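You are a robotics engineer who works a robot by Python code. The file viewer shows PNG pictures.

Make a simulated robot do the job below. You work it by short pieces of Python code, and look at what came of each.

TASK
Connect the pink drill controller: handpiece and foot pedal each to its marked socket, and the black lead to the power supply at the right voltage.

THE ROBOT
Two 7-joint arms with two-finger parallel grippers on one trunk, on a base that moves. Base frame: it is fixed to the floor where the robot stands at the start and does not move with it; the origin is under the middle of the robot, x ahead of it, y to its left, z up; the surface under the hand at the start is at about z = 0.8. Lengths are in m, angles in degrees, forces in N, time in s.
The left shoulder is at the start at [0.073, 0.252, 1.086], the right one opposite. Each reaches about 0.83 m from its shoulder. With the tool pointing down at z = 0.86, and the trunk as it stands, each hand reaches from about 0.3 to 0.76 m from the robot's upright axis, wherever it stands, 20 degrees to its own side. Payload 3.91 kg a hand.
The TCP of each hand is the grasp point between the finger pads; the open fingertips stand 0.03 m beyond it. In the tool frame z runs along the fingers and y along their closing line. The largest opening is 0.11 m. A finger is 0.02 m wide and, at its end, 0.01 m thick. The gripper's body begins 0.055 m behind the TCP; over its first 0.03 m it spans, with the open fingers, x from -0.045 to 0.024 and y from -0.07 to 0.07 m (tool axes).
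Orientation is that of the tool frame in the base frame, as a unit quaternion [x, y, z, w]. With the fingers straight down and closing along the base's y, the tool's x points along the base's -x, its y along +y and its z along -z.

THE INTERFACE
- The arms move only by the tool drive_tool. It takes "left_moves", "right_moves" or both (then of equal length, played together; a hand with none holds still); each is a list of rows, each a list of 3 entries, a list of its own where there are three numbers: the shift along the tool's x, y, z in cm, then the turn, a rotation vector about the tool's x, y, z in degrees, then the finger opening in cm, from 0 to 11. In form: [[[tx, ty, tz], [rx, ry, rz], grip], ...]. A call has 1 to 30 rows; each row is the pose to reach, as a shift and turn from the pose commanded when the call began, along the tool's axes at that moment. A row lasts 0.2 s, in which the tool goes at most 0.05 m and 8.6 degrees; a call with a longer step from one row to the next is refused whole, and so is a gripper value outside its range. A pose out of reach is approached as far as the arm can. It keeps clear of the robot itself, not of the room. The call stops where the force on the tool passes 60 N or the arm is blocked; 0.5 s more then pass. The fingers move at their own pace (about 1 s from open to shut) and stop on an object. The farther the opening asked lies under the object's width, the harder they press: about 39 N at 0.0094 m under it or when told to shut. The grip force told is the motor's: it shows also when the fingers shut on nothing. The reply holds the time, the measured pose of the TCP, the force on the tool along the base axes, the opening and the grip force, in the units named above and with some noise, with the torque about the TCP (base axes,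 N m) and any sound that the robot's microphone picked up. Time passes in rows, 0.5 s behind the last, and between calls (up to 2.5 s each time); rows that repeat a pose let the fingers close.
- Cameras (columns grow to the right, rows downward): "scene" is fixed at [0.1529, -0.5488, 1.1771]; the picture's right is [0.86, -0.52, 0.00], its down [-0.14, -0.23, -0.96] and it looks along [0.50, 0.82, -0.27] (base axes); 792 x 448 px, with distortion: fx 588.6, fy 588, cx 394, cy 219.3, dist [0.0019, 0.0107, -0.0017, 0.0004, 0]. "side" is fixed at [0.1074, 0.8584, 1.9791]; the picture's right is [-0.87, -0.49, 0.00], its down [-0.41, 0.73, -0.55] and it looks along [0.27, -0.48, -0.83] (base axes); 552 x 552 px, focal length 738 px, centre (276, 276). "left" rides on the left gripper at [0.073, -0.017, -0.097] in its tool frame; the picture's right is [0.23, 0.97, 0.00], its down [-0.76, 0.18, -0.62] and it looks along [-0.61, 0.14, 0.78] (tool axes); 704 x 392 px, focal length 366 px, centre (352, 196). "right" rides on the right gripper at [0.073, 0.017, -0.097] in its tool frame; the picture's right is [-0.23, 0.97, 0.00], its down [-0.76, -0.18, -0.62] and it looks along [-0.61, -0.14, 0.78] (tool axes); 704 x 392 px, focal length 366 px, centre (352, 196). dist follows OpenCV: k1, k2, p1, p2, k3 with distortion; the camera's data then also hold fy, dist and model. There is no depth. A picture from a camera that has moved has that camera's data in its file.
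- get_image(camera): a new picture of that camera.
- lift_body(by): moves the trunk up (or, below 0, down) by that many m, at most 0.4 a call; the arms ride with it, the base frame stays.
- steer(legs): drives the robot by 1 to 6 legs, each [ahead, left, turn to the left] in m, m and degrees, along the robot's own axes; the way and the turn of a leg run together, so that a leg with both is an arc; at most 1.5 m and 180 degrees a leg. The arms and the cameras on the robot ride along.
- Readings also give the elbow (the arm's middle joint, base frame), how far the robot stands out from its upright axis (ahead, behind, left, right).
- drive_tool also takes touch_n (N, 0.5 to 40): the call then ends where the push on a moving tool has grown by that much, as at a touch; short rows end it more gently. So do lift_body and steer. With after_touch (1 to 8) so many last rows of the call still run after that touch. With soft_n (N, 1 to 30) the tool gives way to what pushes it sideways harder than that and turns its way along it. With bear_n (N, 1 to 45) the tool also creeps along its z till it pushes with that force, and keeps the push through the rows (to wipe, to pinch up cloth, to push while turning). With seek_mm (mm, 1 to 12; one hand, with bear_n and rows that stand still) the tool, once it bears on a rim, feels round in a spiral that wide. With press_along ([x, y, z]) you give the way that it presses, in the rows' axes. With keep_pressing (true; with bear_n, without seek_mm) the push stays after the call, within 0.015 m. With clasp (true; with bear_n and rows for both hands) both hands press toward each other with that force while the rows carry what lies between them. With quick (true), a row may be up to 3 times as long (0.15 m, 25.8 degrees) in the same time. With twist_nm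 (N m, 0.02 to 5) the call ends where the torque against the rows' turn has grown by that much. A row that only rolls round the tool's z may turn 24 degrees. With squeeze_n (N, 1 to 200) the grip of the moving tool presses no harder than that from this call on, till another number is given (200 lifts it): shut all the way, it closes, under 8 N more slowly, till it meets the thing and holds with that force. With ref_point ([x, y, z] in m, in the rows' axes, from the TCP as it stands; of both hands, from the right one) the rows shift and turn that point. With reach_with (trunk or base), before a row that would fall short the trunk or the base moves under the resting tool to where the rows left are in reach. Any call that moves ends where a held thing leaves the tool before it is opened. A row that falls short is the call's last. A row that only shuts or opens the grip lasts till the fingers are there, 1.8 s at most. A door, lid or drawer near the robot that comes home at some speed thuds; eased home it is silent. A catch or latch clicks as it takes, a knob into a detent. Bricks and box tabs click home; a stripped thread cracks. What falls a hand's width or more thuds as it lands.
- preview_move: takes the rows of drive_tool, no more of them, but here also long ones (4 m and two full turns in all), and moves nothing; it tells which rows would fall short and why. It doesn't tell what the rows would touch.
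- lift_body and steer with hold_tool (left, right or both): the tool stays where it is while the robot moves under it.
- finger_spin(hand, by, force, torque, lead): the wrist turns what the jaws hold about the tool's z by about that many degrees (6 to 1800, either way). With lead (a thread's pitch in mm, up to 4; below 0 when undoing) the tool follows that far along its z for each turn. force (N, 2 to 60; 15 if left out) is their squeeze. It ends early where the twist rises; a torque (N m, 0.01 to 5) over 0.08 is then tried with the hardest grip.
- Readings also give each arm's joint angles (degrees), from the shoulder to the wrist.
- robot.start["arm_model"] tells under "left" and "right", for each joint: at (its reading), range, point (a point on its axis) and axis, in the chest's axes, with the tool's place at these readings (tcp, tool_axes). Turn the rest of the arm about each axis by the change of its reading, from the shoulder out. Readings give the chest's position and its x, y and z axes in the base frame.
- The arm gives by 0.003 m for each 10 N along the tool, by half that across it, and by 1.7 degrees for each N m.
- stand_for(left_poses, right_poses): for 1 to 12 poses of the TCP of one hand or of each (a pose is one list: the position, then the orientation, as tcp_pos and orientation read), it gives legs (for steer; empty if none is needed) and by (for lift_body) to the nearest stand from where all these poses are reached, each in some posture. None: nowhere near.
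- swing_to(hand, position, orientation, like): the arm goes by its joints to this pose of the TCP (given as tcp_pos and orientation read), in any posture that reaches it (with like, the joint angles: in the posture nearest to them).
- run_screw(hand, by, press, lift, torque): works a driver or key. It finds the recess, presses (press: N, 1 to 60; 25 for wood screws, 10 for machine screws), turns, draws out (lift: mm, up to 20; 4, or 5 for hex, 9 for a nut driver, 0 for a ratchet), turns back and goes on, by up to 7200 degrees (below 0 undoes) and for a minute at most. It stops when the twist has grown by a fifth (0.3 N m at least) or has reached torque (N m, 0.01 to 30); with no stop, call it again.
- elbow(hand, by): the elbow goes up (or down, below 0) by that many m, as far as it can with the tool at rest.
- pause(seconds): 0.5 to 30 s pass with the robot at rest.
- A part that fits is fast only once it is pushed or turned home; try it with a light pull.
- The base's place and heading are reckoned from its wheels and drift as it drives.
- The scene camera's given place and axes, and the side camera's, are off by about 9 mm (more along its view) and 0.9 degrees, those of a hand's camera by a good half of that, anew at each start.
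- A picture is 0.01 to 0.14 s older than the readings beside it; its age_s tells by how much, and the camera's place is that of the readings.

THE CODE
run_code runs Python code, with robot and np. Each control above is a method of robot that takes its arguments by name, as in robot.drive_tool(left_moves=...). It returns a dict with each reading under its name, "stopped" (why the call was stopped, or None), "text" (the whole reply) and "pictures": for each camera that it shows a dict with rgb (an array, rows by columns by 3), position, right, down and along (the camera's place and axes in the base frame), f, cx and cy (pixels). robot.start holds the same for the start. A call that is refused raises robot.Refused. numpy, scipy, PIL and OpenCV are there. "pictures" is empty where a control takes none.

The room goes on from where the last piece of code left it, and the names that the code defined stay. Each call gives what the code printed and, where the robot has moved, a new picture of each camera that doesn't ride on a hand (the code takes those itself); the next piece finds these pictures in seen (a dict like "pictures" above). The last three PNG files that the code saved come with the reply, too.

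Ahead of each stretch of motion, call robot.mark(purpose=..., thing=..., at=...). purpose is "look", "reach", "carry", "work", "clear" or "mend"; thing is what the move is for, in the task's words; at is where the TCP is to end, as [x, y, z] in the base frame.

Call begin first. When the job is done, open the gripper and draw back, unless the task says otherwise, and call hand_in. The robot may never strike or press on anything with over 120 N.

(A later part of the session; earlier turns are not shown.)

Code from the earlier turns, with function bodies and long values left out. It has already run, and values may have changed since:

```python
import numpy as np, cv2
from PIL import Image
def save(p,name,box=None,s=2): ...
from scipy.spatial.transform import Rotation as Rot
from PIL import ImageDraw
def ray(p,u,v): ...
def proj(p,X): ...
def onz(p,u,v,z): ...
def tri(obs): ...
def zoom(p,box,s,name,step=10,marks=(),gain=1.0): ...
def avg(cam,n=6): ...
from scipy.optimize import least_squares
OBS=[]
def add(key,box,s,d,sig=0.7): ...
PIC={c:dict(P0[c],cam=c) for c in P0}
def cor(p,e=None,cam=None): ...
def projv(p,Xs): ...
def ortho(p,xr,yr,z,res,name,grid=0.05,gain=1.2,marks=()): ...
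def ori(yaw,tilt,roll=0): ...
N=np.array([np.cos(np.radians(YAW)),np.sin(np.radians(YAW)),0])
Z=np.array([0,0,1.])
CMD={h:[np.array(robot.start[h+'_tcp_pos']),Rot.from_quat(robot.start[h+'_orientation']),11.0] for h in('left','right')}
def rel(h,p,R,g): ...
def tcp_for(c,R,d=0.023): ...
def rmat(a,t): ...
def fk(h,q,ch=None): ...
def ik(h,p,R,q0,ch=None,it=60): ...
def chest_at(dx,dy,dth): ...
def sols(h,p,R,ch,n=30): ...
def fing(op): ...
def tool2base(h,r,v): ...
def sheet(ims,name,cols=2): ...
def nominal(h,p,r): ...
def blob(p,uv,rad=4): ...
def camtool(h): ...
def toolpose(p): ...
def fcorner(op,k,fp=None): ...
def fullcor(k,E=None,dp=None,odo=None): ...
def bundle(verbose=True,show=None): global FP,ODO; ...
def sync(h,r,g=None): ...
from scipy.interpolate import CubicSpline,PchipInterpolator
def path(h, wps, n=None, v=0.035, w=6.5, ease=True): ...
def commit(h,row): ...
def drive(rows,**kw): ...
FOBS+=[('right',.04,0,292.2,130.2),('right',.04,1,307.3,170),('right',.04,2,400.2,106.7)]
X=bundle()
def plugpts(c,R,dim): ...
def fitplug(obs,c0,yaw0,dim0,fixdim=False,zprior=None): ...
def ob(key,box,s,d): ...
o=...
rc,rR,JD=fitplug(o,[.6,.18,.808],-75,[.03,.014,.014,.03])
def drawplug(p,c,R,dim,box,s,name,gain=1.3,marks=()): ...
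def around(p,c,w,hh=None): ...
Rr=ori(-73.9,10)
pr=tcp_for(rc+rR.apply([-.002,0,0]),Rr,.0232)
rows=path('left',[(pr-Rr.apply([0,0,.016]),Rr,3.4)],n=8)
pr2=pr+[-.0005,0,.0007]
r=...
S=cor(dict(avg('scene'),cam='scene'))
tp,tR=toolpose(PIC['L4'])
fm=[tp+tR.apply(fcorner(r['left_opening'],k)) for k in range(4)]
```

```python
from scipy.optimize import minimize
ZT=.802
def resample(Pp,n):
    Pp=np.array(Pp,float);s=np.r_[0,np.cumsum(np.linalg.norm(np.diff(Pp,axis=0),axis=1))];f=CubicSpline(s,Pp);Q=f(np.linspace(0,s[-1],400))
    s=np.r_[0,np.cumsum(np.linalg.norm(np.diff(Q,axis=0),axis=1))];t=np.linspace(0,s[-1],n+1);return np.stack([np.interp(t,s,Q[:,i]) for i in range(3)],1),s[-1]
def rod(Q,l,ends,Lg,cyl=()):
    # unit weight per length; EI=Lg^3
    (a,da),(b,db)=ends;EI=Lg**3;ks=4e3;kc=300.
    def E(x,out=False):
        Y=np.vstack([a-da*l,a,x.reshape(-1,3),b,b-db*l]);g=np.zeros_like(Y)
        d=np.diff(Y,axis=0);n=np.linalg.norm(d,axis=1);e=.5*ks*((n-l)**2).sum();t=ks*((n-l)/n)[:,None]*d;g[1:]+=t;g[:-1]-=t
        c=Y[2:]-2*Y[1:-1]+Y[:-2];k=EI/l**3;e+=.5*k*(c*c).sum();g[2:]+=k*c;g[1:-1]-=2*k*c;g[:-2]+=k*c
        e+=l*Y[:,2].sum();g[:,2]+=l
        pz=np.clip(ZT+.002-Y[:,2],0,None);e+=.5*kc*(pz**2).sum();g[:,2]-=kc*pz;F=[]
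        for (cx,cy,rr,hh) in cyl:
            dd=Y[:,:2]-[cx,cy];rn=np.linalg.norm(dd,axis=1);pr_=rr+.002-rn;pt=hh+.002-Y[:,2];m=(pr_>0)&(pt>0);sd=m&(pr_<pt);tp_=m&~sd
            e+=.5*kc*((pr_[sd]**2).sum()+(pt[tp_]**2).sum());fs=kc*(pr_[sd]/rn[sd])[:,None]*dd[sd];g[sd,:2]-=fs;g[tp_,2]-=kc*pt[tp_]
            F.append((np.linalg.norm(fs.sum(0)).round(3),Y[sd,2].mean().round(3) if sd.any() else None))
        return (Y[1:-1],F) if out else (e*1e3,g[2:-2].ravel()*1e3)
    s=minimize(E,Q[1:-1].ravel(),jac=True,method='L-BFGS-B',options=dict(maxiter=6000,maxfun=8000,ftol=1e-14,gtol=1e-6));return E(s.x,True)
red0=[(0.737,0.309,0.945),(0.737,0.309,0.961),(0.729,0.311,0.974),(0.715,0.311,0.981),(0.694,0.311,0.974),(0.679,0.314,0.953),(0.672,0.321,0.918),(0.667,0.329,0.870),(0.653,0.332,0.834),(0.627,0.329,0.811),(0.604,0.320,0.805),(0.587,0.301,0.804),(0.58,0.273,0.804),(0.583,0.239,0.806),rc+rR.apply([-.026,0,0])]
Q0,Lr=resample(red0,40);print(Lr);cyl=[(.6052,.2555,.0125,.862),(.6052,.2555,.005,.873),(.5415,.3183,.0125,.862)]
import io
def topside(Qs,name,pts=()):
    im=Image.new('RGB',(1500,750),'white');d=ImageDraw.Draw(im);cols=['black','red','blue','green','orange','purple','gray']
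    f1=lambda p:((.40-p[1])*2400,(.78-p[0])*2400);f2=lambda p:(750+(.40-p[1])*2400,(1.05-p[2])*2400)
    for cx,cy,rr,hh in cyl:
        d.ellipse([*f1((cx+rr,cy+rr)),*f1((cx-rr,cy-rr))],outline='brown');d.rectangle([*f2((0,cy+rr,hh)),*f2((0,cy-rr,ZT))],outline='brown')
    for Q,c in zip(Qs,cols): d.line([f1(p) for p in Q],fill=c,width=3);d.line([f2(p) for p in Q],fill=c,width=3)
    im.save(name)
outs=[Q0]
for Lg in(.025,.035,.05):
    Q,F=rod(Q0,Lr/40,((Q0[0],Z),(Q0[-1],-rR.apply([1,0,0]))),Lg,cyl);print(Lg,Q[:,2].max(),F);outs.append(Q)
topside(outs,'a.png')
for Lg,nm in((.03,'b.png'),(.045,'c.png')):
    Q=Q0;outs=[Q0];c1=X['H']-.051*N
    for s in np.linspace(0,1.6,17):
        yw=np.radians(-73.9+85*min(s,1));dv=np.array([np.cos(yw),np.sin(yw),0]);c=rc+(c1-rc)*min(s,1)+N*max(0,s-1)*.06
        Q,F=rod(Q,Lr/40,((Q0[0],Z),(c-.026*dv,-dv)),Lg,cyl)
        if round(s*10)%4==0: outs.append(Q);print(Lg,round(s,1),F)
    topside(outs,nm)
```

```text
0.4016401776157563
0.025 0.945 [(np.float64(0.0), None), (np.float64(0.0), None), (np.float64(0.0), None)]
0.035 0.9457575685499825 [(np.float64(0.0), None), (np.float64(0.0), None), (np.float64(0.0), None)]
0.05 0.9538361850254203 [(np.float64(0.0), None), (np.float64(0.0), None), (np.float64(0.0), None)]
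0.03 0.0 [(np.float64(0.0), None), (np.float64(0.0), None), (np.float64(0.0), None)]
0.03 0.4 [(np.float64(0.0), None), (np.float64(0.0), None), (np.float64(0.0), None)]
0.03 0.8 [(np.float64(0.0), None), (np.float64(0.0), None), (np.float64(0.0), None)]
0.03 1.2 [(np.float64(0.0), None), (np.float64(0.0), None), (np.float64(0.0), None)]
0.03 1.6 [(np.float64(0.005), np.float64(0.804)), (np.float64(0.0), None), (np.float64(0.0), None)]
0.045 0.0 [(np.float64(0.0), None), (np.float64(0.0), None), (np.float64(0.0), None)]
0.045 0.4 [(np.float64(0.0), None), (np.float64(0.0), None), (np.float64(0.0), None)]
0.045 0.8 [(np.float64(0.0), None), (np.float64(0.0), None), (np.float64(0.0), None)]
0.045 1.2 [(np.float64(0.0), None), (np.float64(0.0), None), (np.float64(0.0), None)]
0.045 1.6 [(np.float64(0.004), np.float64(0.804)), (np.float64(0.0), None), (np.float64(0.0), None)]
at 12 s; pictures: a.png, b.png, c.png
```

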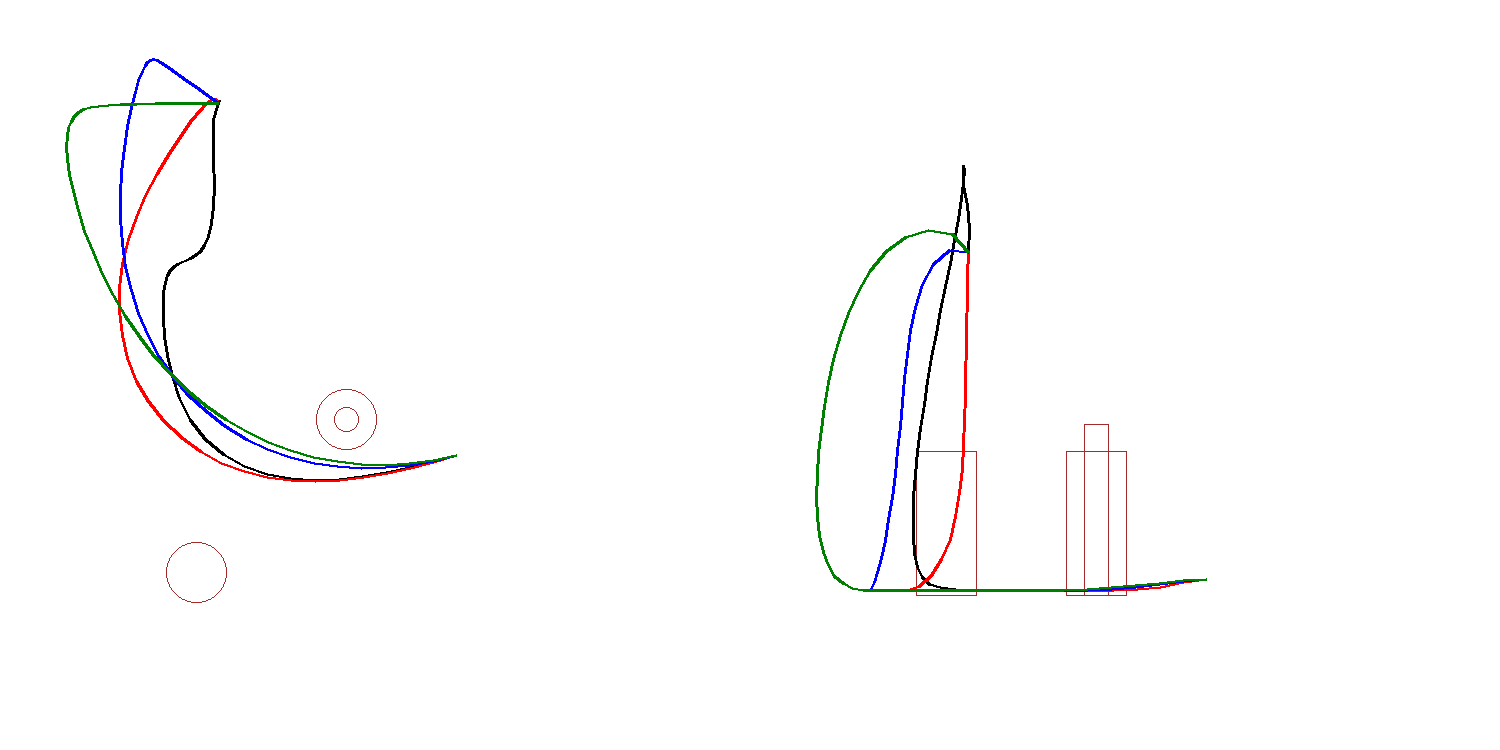

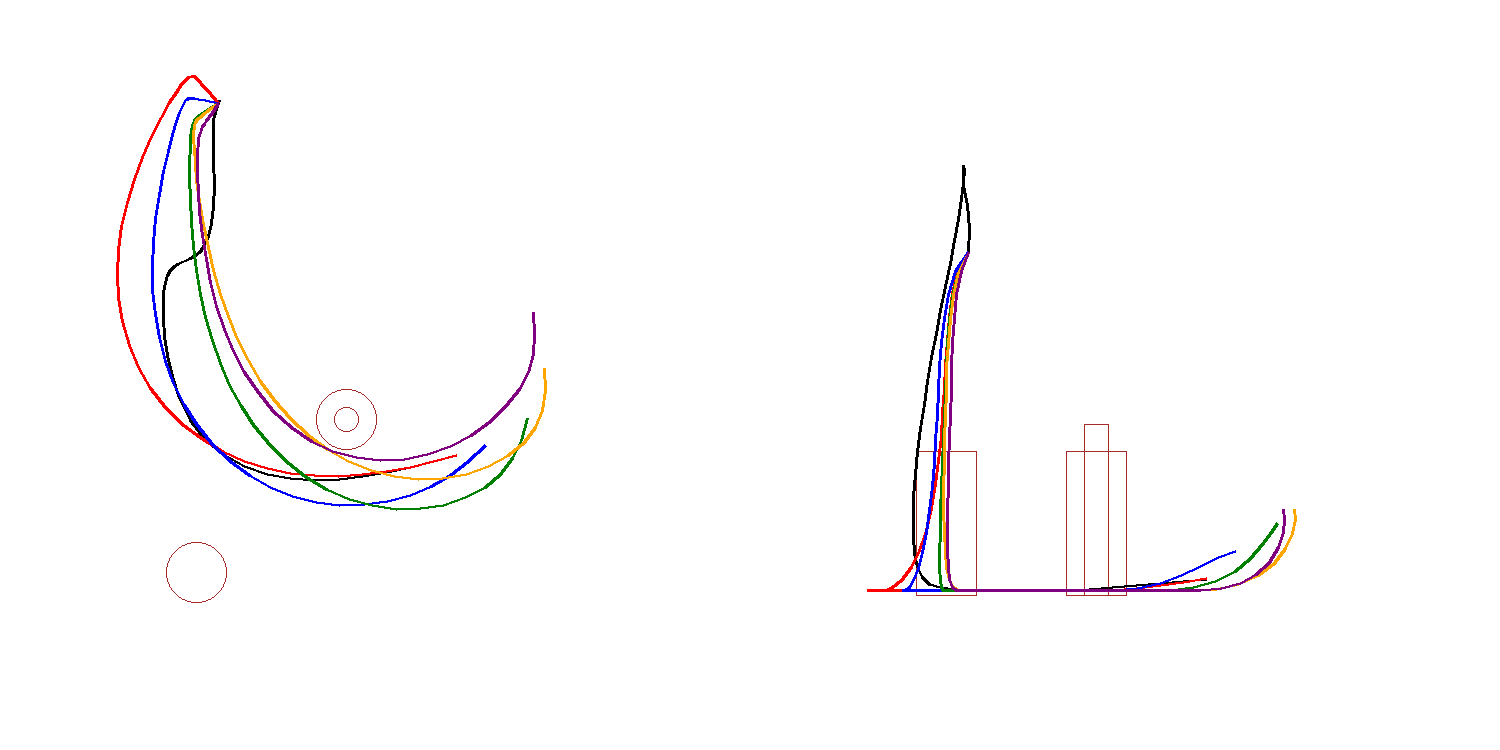

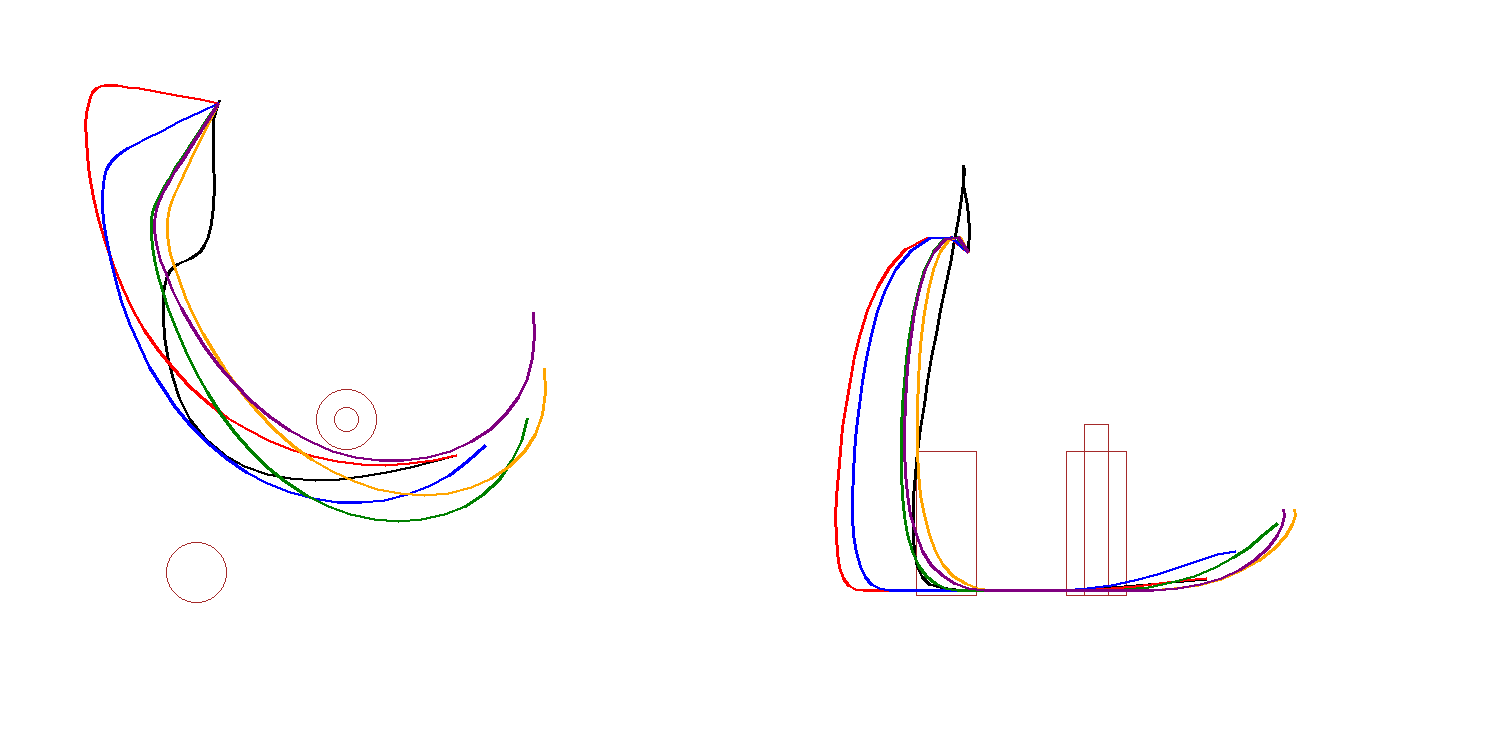

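```python
u,v=blob(PIC['L3'],(526.3,266.5),12);print(u,v,proj(fullcor('L3'),X['H']));OBS.append(('H','L3',u,v,.4))
add('L3',(280,80),5,dict(rtip=(276,664)),1.);add('L3',(0,0),2,dict(pBL=(313,467)),1.5)
FOBS+=[('left',.034,0,317.2,130.5),('left',.034,2,405.6,148.8),('left',.034,3,392.4,187)]
X=bundle(show=('H','PD','IN','V24','rtip'))
d=X['H']-X['V24'];print('yaw',np.degrees(np.arctan2(-d[0],d[1])),np.degrees(np.arctan2(-(X['H']-X['IN'])[0],(X['H']-X['IN'])[1])))
rc2,rR2,_=fitplug(ob('L3',(280,80),5,dict(rrt=(326,246),rlt=(488,276),flt=(403,521),frt=(260,493),tip=(275,667)))+o,rc,-74,JD,True)
pin_t=Rr.inv().apply(rc2-pr2);print(pin_t);pin_t[1]=0
axis_t=Rr.inv().apply(ori(-73.9,0).apply([-1,0,0]));tip_t=pin_t+axis_t*(JD[0]/2+JD[3]);print(tip_t)
```

```text
526.5852704475053 266.9263471342618 [527.6699 267.0095]
scene [ -1.6274   4.3386 -11.3047] [ 0.3346 -0.9576  0.5909]
side [-0.6993 -1.2562 -9.5232] [ 0.2375 -0.2191 -0.159 ]
left [-0.8897 -3.4053 -4.8036] [ 0.3569 -0.4024  0.1362]
right [1.2102 1.9638 0.2481] [-0.3846 -0.2962 -0.0338]
odo [-0.0002  0.0015 -0.0004] finger [0.0271 0.0096 0.0008] [0.0016 0.0001 0.0002] cost 36.711509123086174
L1 [-0.1 -0.1 -0.2] [-0.01  0.03 -0.01]
L2 [0.  0.  0.1] [ 0.   -0.   -0.01]
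L3 [-0.1  0.3  0.2] [0. 0. 0.]
R1 [ 0.2 -0.4 -0. ] [-0.04 -0.03 -0.04]
R2 [ 0.1  0.1 -0.3] [-0.03  0.01  0.03]
left [ 0.1 -0.  -0. ] [ 0.01 -0.02 -0.01]
right [-0.1  0.1  0.2] [ 0.01 -0.    0.01]
H [0.6903 0.1854 0.8377] [0.6 0.6 1.6] maxres 0.5
IN [0.7125 0.0713 0.8379] [0.7 0.6 1.6] maxres 0.1
PD [0.7014 0.1284 0.8378] [0.7 0.6 1.6] maxres 0.2
V24 [ 0.747  -0.1057  0.8379] [0.9 0.8 1.7] maxres 0.3
rtip [0.6097 0.1419 0.8093] [0.6 0.7 1.7] maxres 0.5
yaw 11.018316092697765 10.995190907698218
c [0.5974 0.1848 0.809 ] ypr [-73.9  -0.3  -0.4] dim [0.0286 0.0132 0.0119 0.0306] cost 11.5
[-0.0021  0.0005  0.0241]
[-0.0463 -0.      0.0318]
at 12 s; pictures: none, as the robot has not moved
```

```python
YAW=11.0;N=np.array([np.cos(np.radians(YAW)),np.sin(np.radians(YAW)),0]);T=np.array([-N[1],N[0],0])
RH=ori(YAW,10);pH=X['H']-.007*N-RH.apply(tip_t)
robot.mark(purpose='carry',thing='handpiece plug',at=pH.tolist())
rows=path('left',[(pr2+[.002,-.001,.012],ori(-68,10),0),(pr2*.55+pH*.45+[0,0,.010],ori(-25,10),0),(pH,RH,0)],w=5.5)
pv=robot.preview_move(left_moves=rows)['text'];print(len(rows),pv)
if 'every row' in pv: r=drive({'left':rows})
def shots(h,key):
    PIC[key]=dict(avg(h),cam=h);return fullcor(key),cor(dict(avg('scene'),cam='scene'))
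def held(h,pin_t,tilt):
    p,R,_=CMD[h];return p+R.apply(pin_t),R*(ori(0,tilt).inv())
L,S=shots('left','L5');print(toolpose(PIC['L5'])[0])
c,Rp=held('left',pin_t,10)
save(PIC['L5'],'a.png')
drawplug(L,c,Rp,JD,(280,90,440,290),5,'b.png',marks=[X['H']],gain=1.5)
drawplug(S,c,Rp,JD,(350,220,490,310),10,'c.png',marks=[X['H']],gain=1.5)
```

```text
21 every row is in reach
left cmd [0.6333 0.1743 0.861 ] tcp [0.6325, 0.1747, 0.8612] dR [-0.1 -0.   0.2] F [-0.3, 0.0, 0.4] M [0.0, 0.0, -0.03] open 0.0134 38.3 q [122.8, 32.7, -98.9, 104.9, 79.5, -80.9, 84.6] el [0.4781, 0.4479, 1.093]
t 16.4 stopped None ["left joints allow a turn about the tool's z of: [250.0, -90.0]"]
[0.6341 0.1742 0.8602]
at 16 s; pictures: scene, side, a.png, b.png, c.png
```

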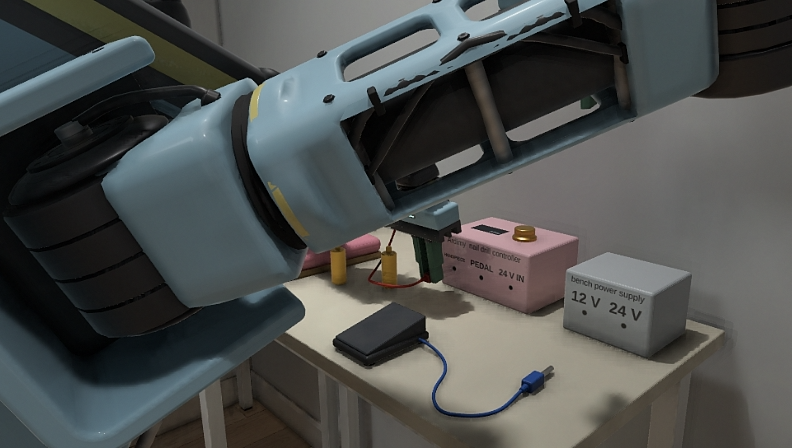

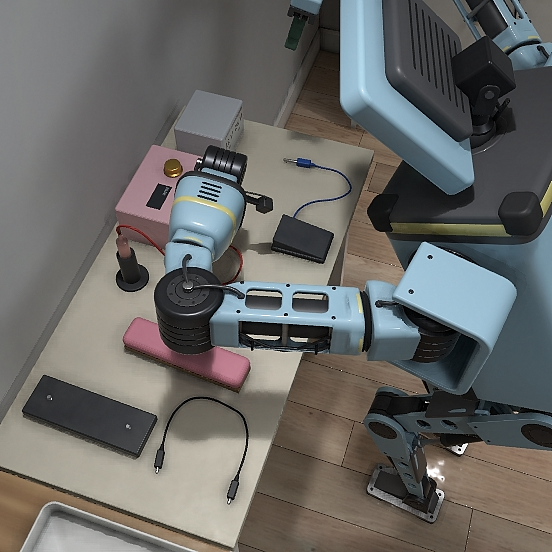

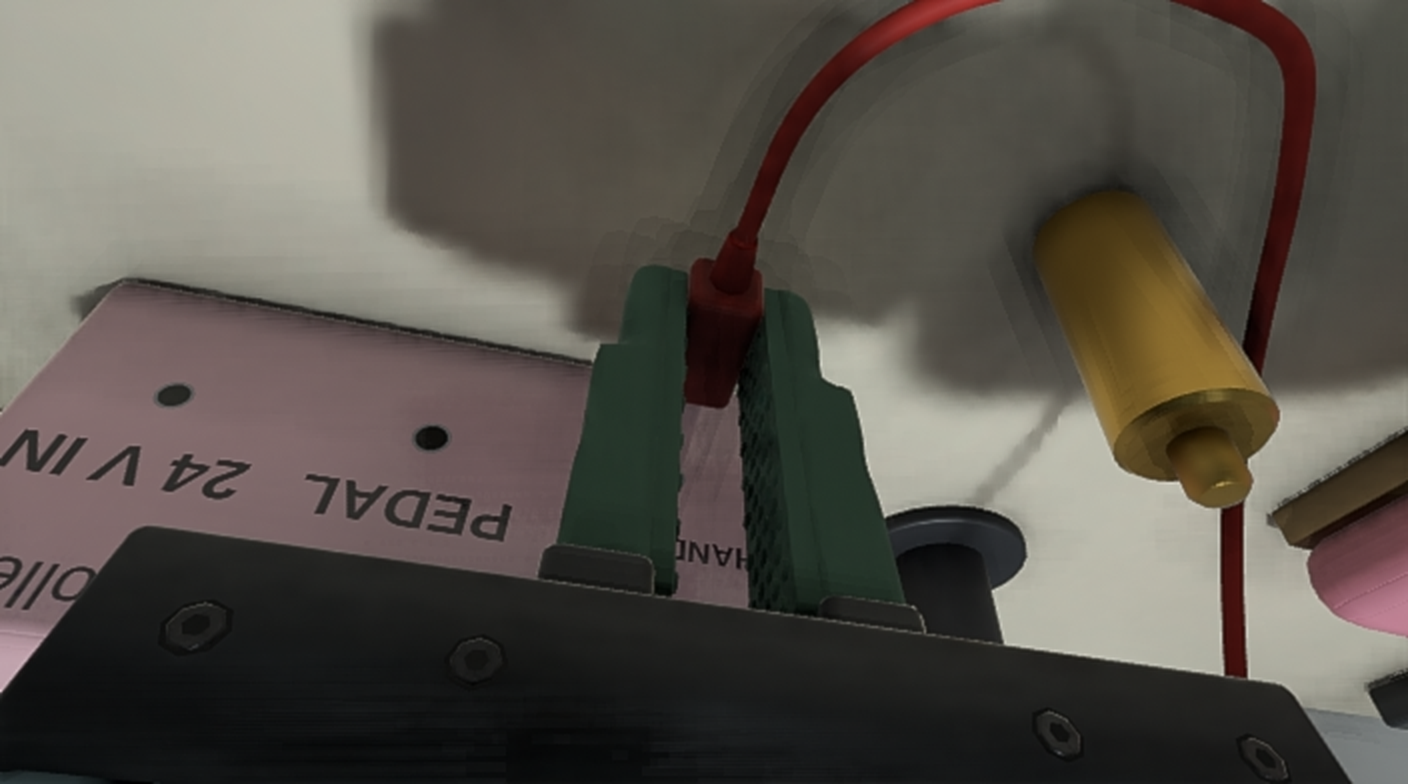

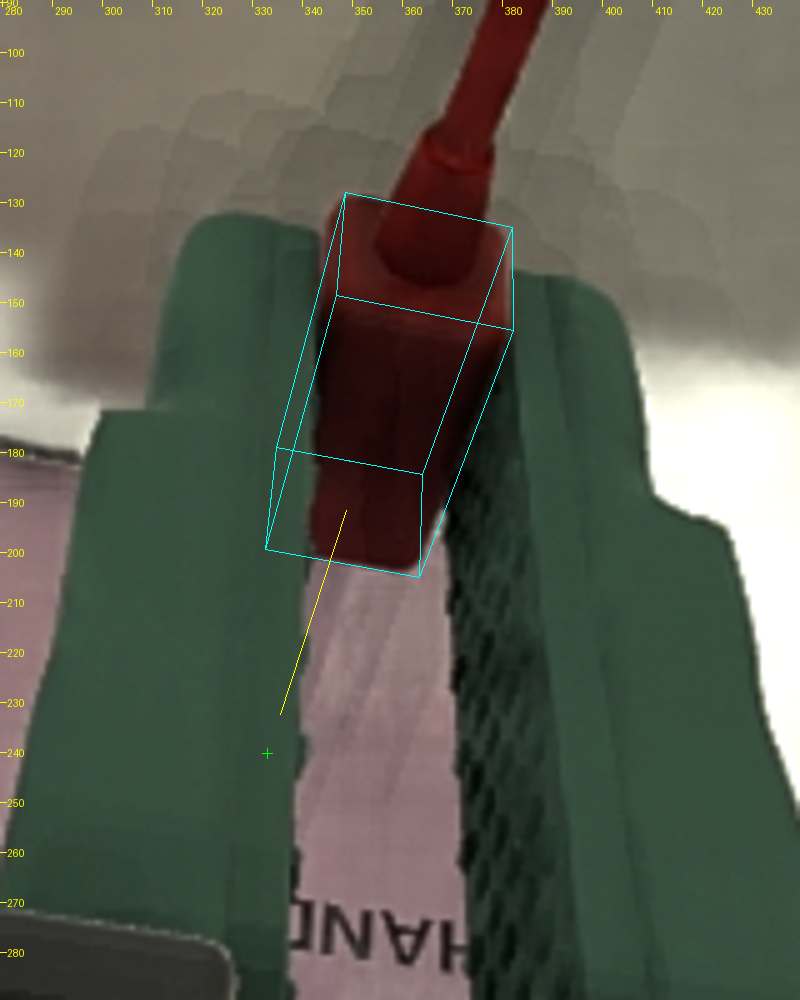

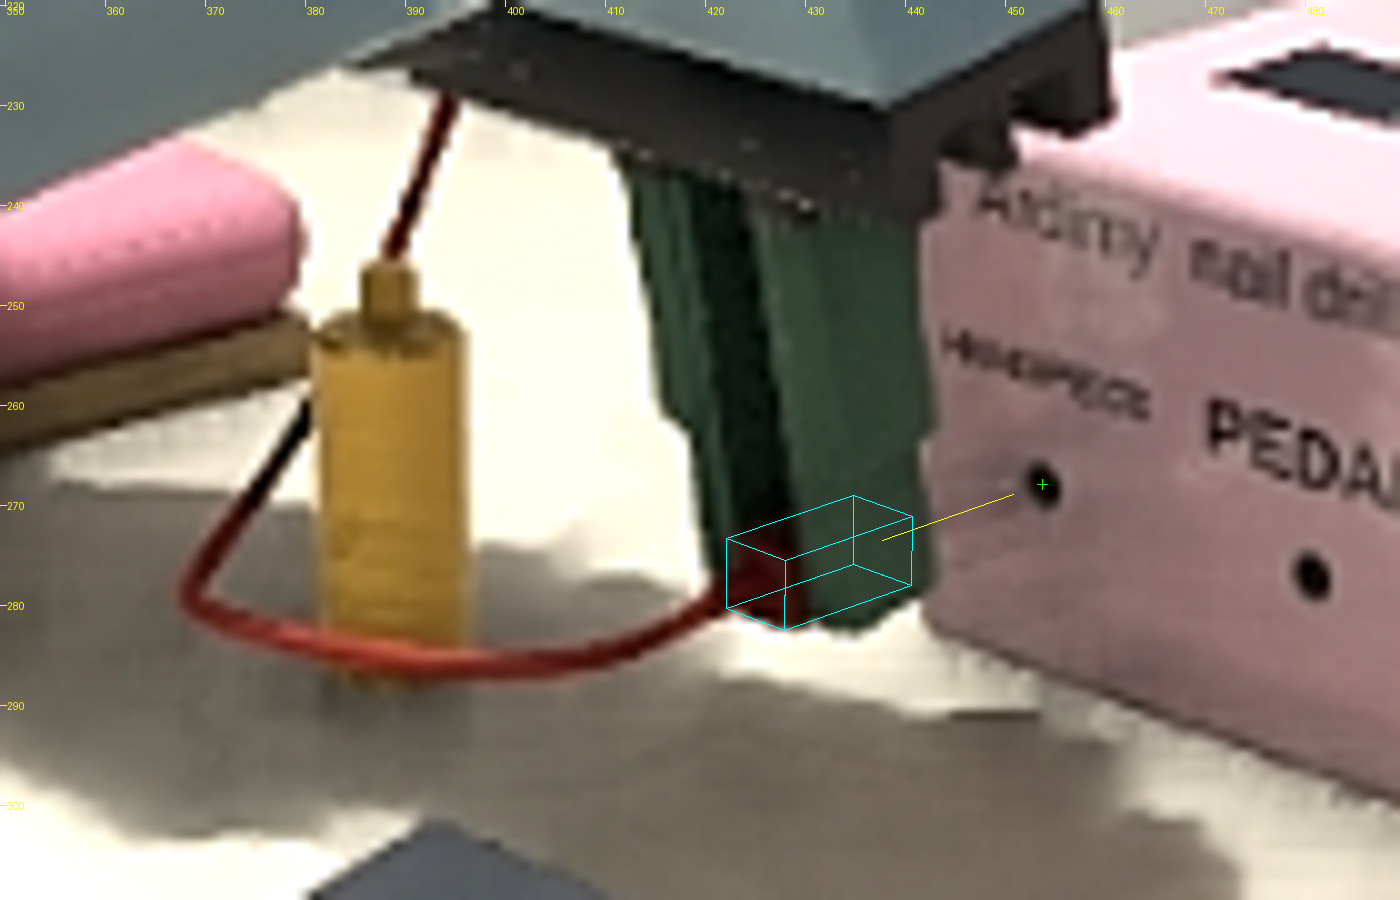

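```python
for key,n in(('L5','PD'),('L5','IN'),('L4','H')):
    q=proj(fullcor(key),X[n]);u,v=blob(PIC[key],q,13);print(key,n,u,v,q);OBS.append((n,key,u,v,.35))
X=bundle(show=('H','PD','IN','V24'))
def truetool(key):
    h=PIC[key]['cam'];p=fullcor(key);c=cor(camtool(h));Mb=np.array([p['right'],p['down'],p['along']]).T;Mt=np.array([c['right'],c['down'],c['along']]).T
    R=Rot.from_matrix(Mb@Mt.T);return p['position']-R.apply(c['position']),R
p4,R4=truetool('L4');p5,R5=truetool('L5');print(p4,pr2,p5,pH)
rc2,rR2,_=fitplug(ob('L3',(280,80),5,dict(rrt=(326,246),rlt=(488,276),flt=(403,521),frt=(260,493),tip=(275,667))),rc,-74,JD,True,zprior=.809)
pt=R4.inv().apply(rc2-p4);print('plug in tool',pt);pt[1]=0
tip=p5+R5.apply(pt+axis_t*(JD[0]/2+JD[3]));e=X['H']-tip;print('socket - tip (n,t,z) mm',1000*np.array([e@N,e@T,e[2]]),'axis',R5.apply(axis_t),N)
outs=[Q0]
for Lg in(.07,.1):
    Q=Q0;c1=X['H']-.051*N
    for s in np.linspace(0,1.6,17):
        yw=np.radians(-73.9+85*min(s,1));dv=np.array([np.cos(yw),np.sin(yw),0]);c=rc+(c1-rc)*min(s,1)+N*max(0,s-1)*.06
        Q,F=rod(Q,Lr/40,((Q0[0],Z),(c-.026*dv,-dv)),Lg,cyl)
        if round(s*10) in(0,10,16): outs.append(Q);print(Lg,round(s,1),Q[:,2].max(),F)
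topside(outs,'a.png')
zoom(S,(425,255,470,290),24,'b.png',gain=2.2)
```

```text
L5 PD 216.01029956731463 219.08946649276442 [215.5136 221.4297]
L5 IN 87.15573754789271 197.70678639846741 [ 86.6831 200.1438]
L4 H 539.0344595541251 293.11317754747654 [538.9414 291.426 ]
scene [ -1.5445   4.4809 -11.0272] [ 0.3166 -0.9666  0.6188]
side [-0.8091 -1.3353 -8.655 ] [ 0.2283 -0.2058 -0.1712]
left [-0.8016 -3.5284 -4.3915] [ 0.3927 -0.4397  0.1077]
right [1.2452 1.8535 0.6197] [-0.3399 -0.309  -0.0382]
odo [-0.0002  0.0015 -0.0004] finger [0.0274 0.0095 0.0008] [0.0016 0.0001 0.0002] cost 38.83489774862231
L1 [-0.1 -0.1 -0.3] [-0.    0.04 -0.01]
L2 [-0.   0.   0.1] [-0.    0.   -0.01]
L3 [-0.2  0.2  0.2] [-0.  0. -0.]
L4 [-0.2  0.1 -0.5] [0.02 0.02 0.  ]
L5 [ 0.4 -0.   0.6] [-0.   -0.04  0.  ]
R1 [ 0.2 -0.4 -0.1] [-0.04 -0.03 -0.04]
R2 [-0.   0.1 -0.3] [-0.03  0.02  0.04]
left [ 0.1 -0.  -0.1] [ 0.01 -0.02 -0.01]
right [-0.1  0.1  0.2] [ 0.01 -0.01  0.  ]
H [0.6901 0.1852 0.8374] [0.6 0.4 1.5] maxres 0.4
IN [0.7122 0.0712 0.8375] [0.6 0.5 1.5] maxres 0.1
PD [0.7011 0.1283 0.8374] [0.6 0.4 1.5] maxres 0.2
V24 [ 0.7467 -0.1058  0.8374] [0.8 0.7 1.5] maxres 0.3
[0.596  0.1911 0.8325] [0.5952 0.1906 0.8323] [0.6345 0.1742 0.8608] [0.6333 0.1743 0.861 ]
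c [0.5973 0.1847 0.809 ] ypr [-73.9  -0.5  -0.3] dim [0.0286 0.0132 0.0119 0.0306] cost 0.5
plug in tool [-0.0023 -0.0006  0.0244]
socket - tip (n,t,z) mm [ 5.2732  0.2585 -0.0287] axis [0.9813 0.1926 0.003 ] [0.9816 0.1908 0.    ]
0.07 0.0 0.9628424090665157 [(np.float64(0.0), None), (np.float64(0.0), None), (np.float64(0.0), None)]
0.07 1.0 0.9609214599214301 [(np.float64(0.0), None), (np.float64(0.0), None), (np.float64(0.0), None)]
0.07 1.6 0.9615034953492883 [(np.float64(0.0), None), (np.float64(0.0), None), (np.float64(0.0), None)]
0.1 0.0 0.9786092823087923 [(np.float64(0.0), None), (np.float64(0.0), None), (np.float64(0.0), None)]
0.1 1.0 0.982361503685591 [(np.float64(0.0), None), (np.float64(0.0), None), (np.float64(0.0), None)]
0.1 1.6 0.9836502023480868 [(np.float64(0.0), None), (np.float64(0.0), None), (np.float64(0.0), None)]
at 16 s; pictures: a.png, b.png
```

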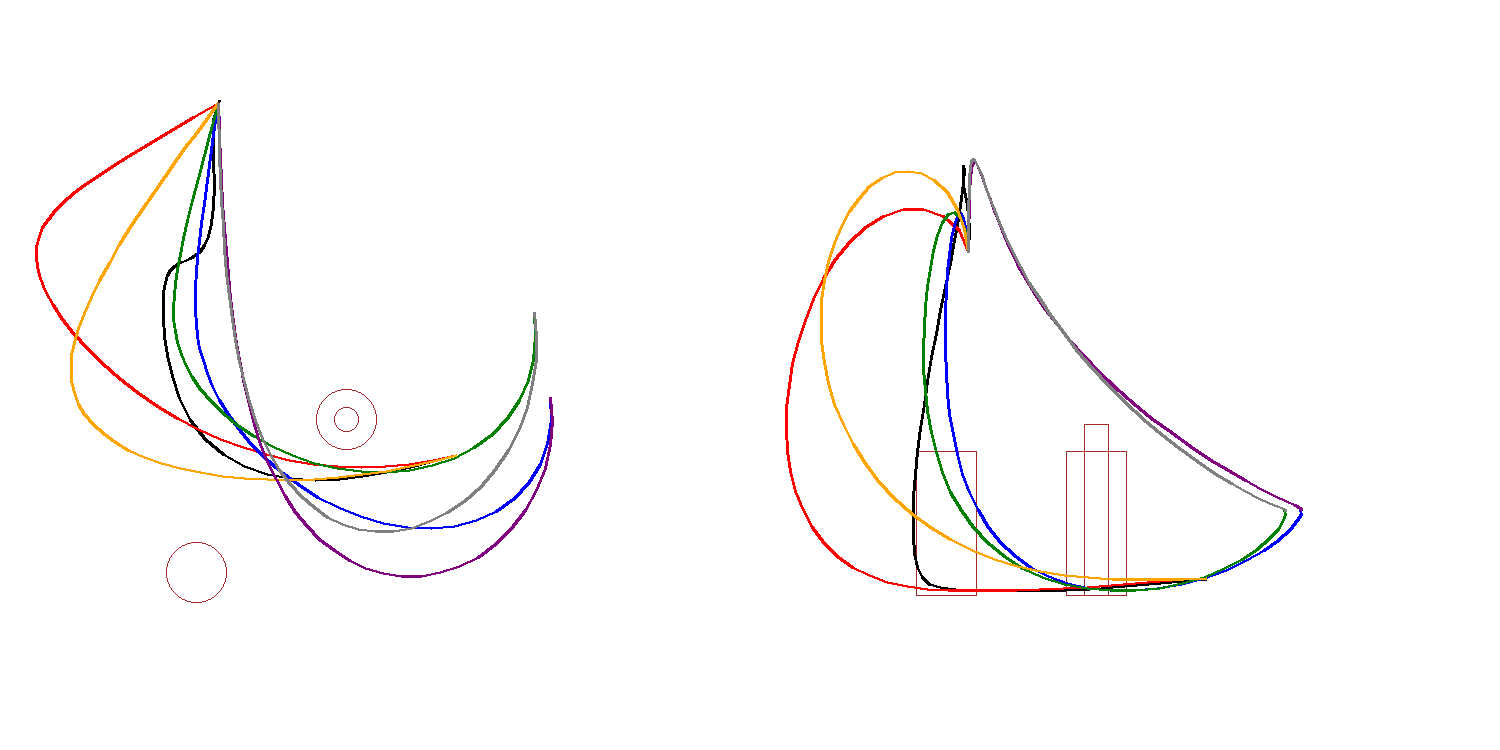

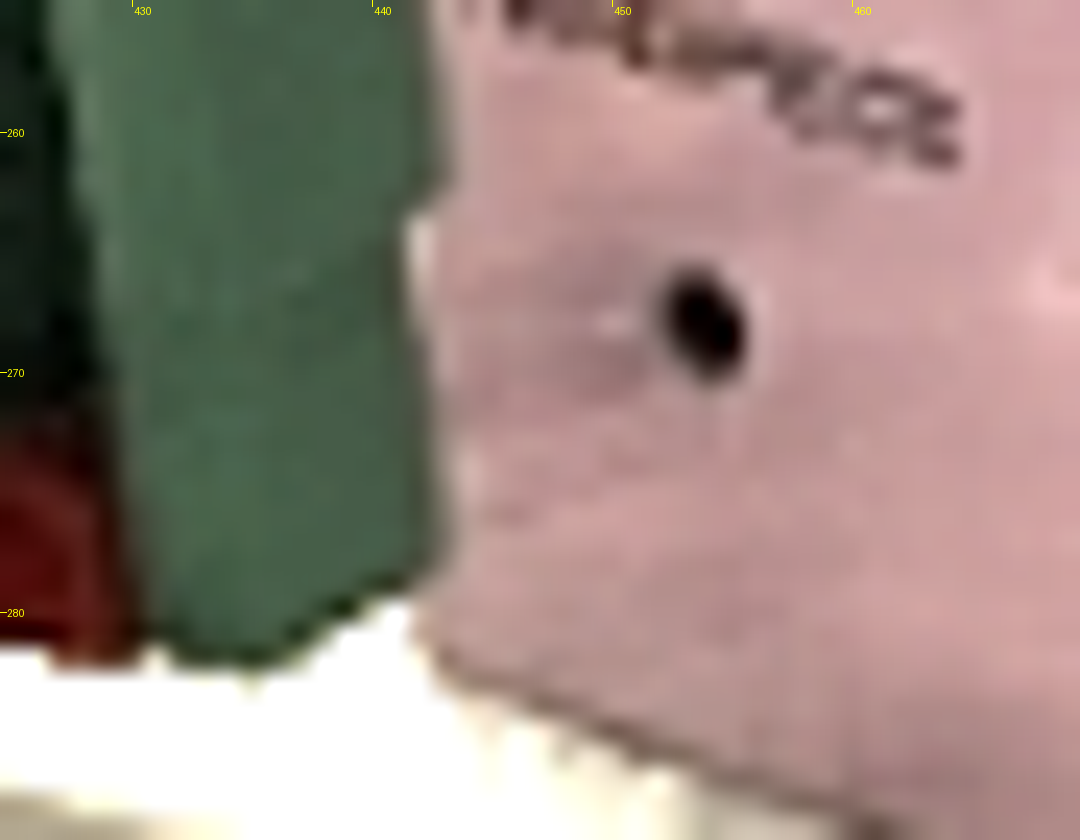

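```python
def line(h,d,n,g=None):
    p,R,g0=CMD[h];return [rel(h,p+np.asarray(d)*(k+1)/n,R,g0 if g is None else g) for k in range(n)]
def prog(r,h,p0):
    e=np.array(r[h+'_tcp_pos'])-p0;F=np.array(r[h+'_force']);print('moved n,t,z mm',(1000*np.array([e@N,e@T,e[2]])).round(1),'F n,t,z',np.array([F@N,F@T,F[2]]).round(1))
robot.mark(purpose='work',thing='handpiece plug',at=(pH+.0355*N).tolist())
r=drive({'left':line('left',.036*N+.0002*T,10)},touch_n=6);prog(r,'left',pH)
L,S=shots('left','L6');print(toolpose(PIC['L6'])[0])
save(PIC['L6'],'a.png');zoom(S,(350,220,540,320),8,'c.png',marks=[proj(S,X[n])-.5 for n in('H','PD','IN')],gain=1.5)
```

```text
left cmd [0.6686 0.1813 0.861 ] tcp [0.6563, 0.1786, 0.8606] dR [0.  0.1 0.3] F [0.5, 0.7, 0.1] M [0.04, -0.09, 0.04] open 0.0134 38.7 q [122.3, 31.7, -98.1, 99.5, 80.1, -80.7, 80.2] el [0.4807, 0.4432, 1.0866]
t 18.6 stopped stopped in row 9 (left hand): the force on the tool changed by as much as was asked; the commanded pose now lies on the row's line, as far along as the tool got ["left joints allow a turn about the tool's z of: [250.0, -90.0]", "stopped in row 9 (left hand): the force on the tool changed by as much as was asked; the commanded pose now lies on the row's line, as far along as the tool got"]
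moved n,t,z mm [23.4 -0.1 -0.4] F n,t,z [0.6 0.6 0.1]
[0.6581 0.1803 0.8615]
at 19 s; pictures: scene, side, a.png, c.png
```

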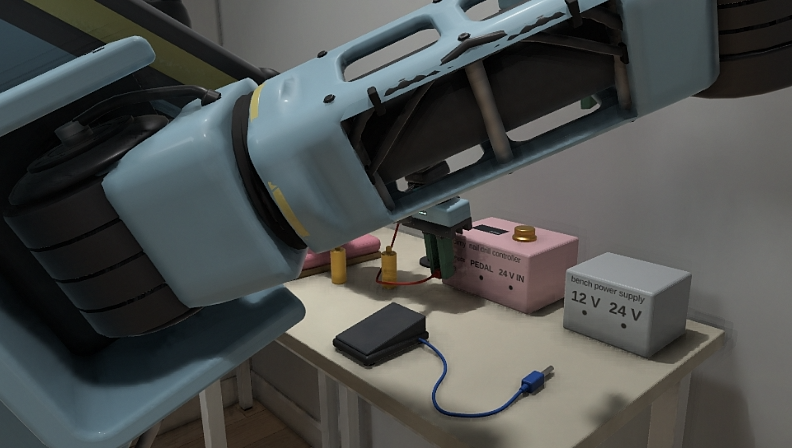

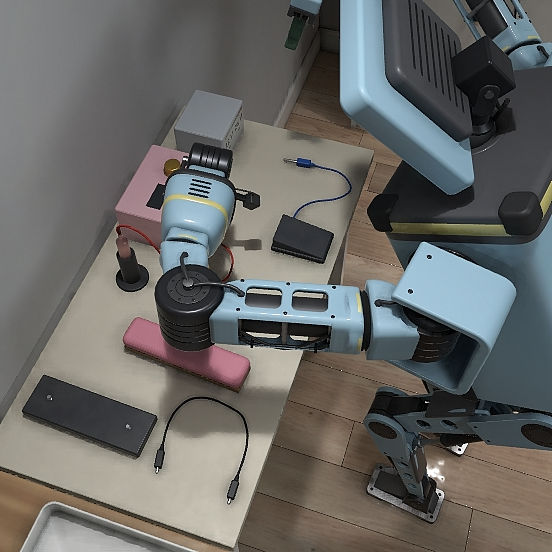

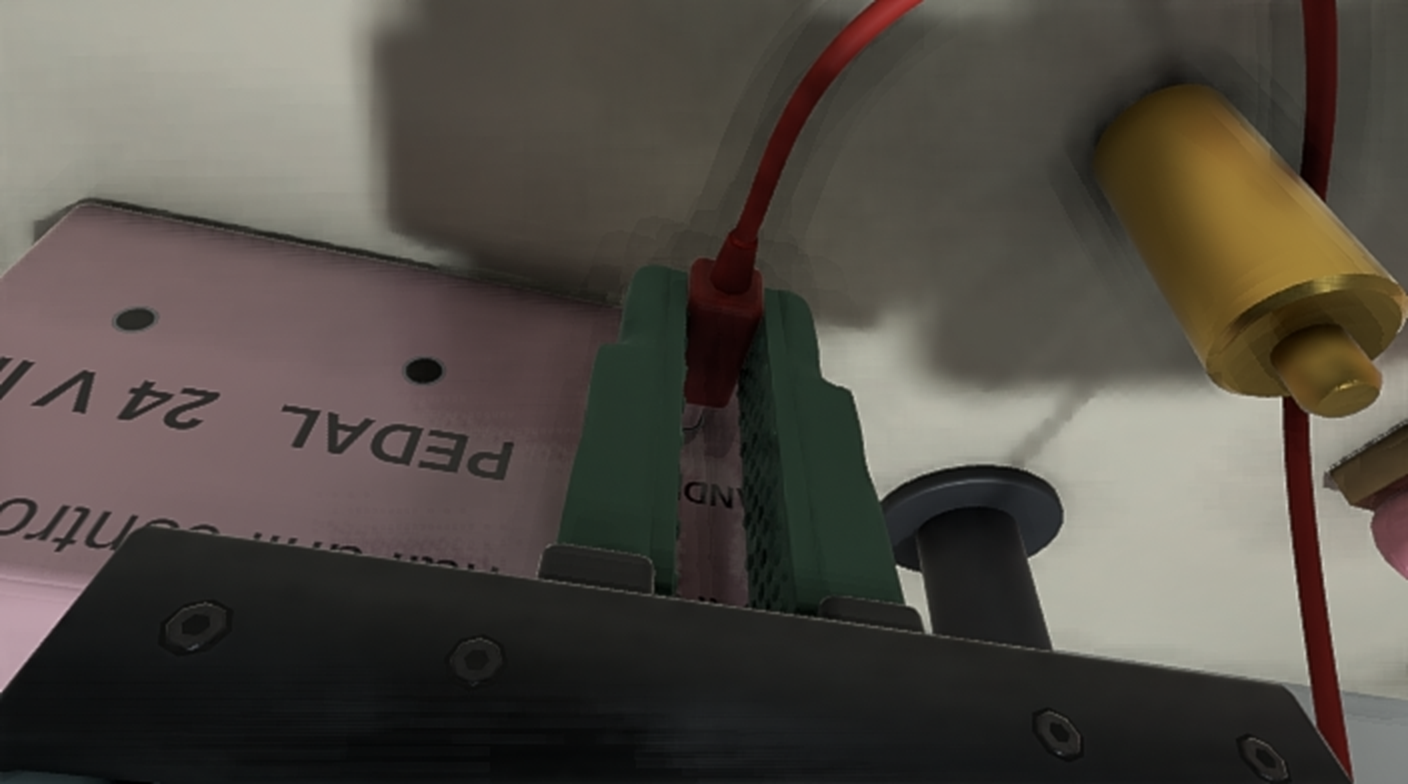

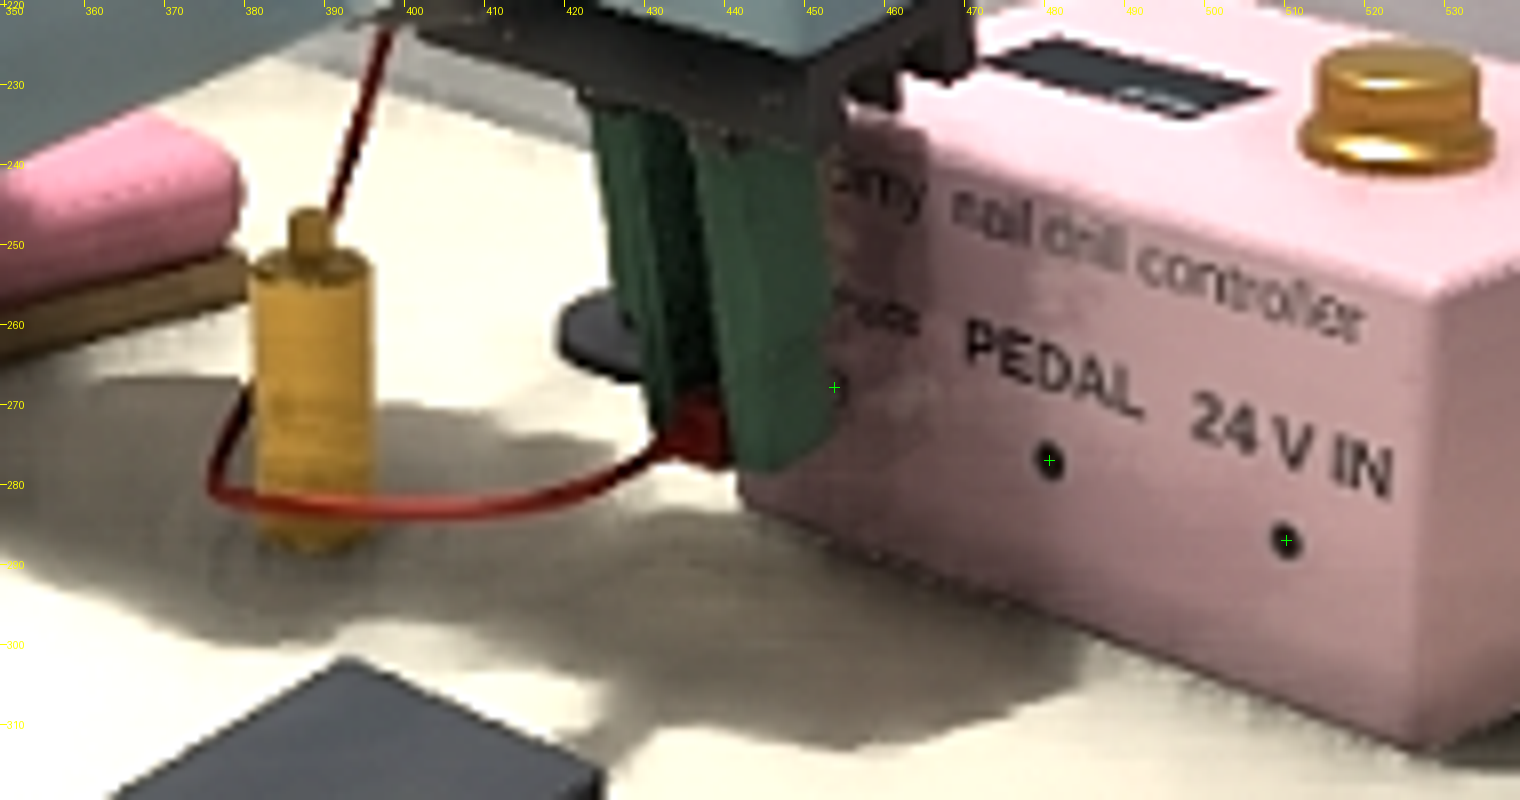

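```python
def resync(h,p0,r,key=None):
    s=(np.array(r[h+'_tcp_pos'])-p0)@N;CMD[h][0]=p0+s*N
resync('left',pH,r)
r=drive({'left':line('left',.0145*N,7)},touch_n=16);prog(r,'left',pH)
L,S=shots('left','L7');print((toolpose(PIC['L7'])[0]-toolpose(PIC['L5'])[0])@N)
save(PIC['L7'],'a.png');zoom(S,(350,220,540,320),8,'c.png',marks=[proj(S,X[n])-.5 for n in('H','PD','IN')],gain=1.5)
```

```text
left cmd [0.6705 0.1815 0.861 ] tcp [0.6661, 0.1806, 0.8617] dR [-0.1  0.5  0.2] F [-9.8, 1.1, 0.7] M [0.02, 0.2, 0.09] open 0.0134 39.1 q [121.9, 30.9, -97.6, 96.3, 81.1, -80.9, 77.7] el [0.4824, 0.4402, 1.0875]
t 20.4 stopped None ["left joints allow a turn about the tool's z of: [250.0, -90.0]"]
moved n,t,z mm [33.4 -0.1  0.7] F n,t,z [-9.4  2.9  0.7]
0.034344898263488584
at 20 s; pictures: scene, side, a.png, c.png
```

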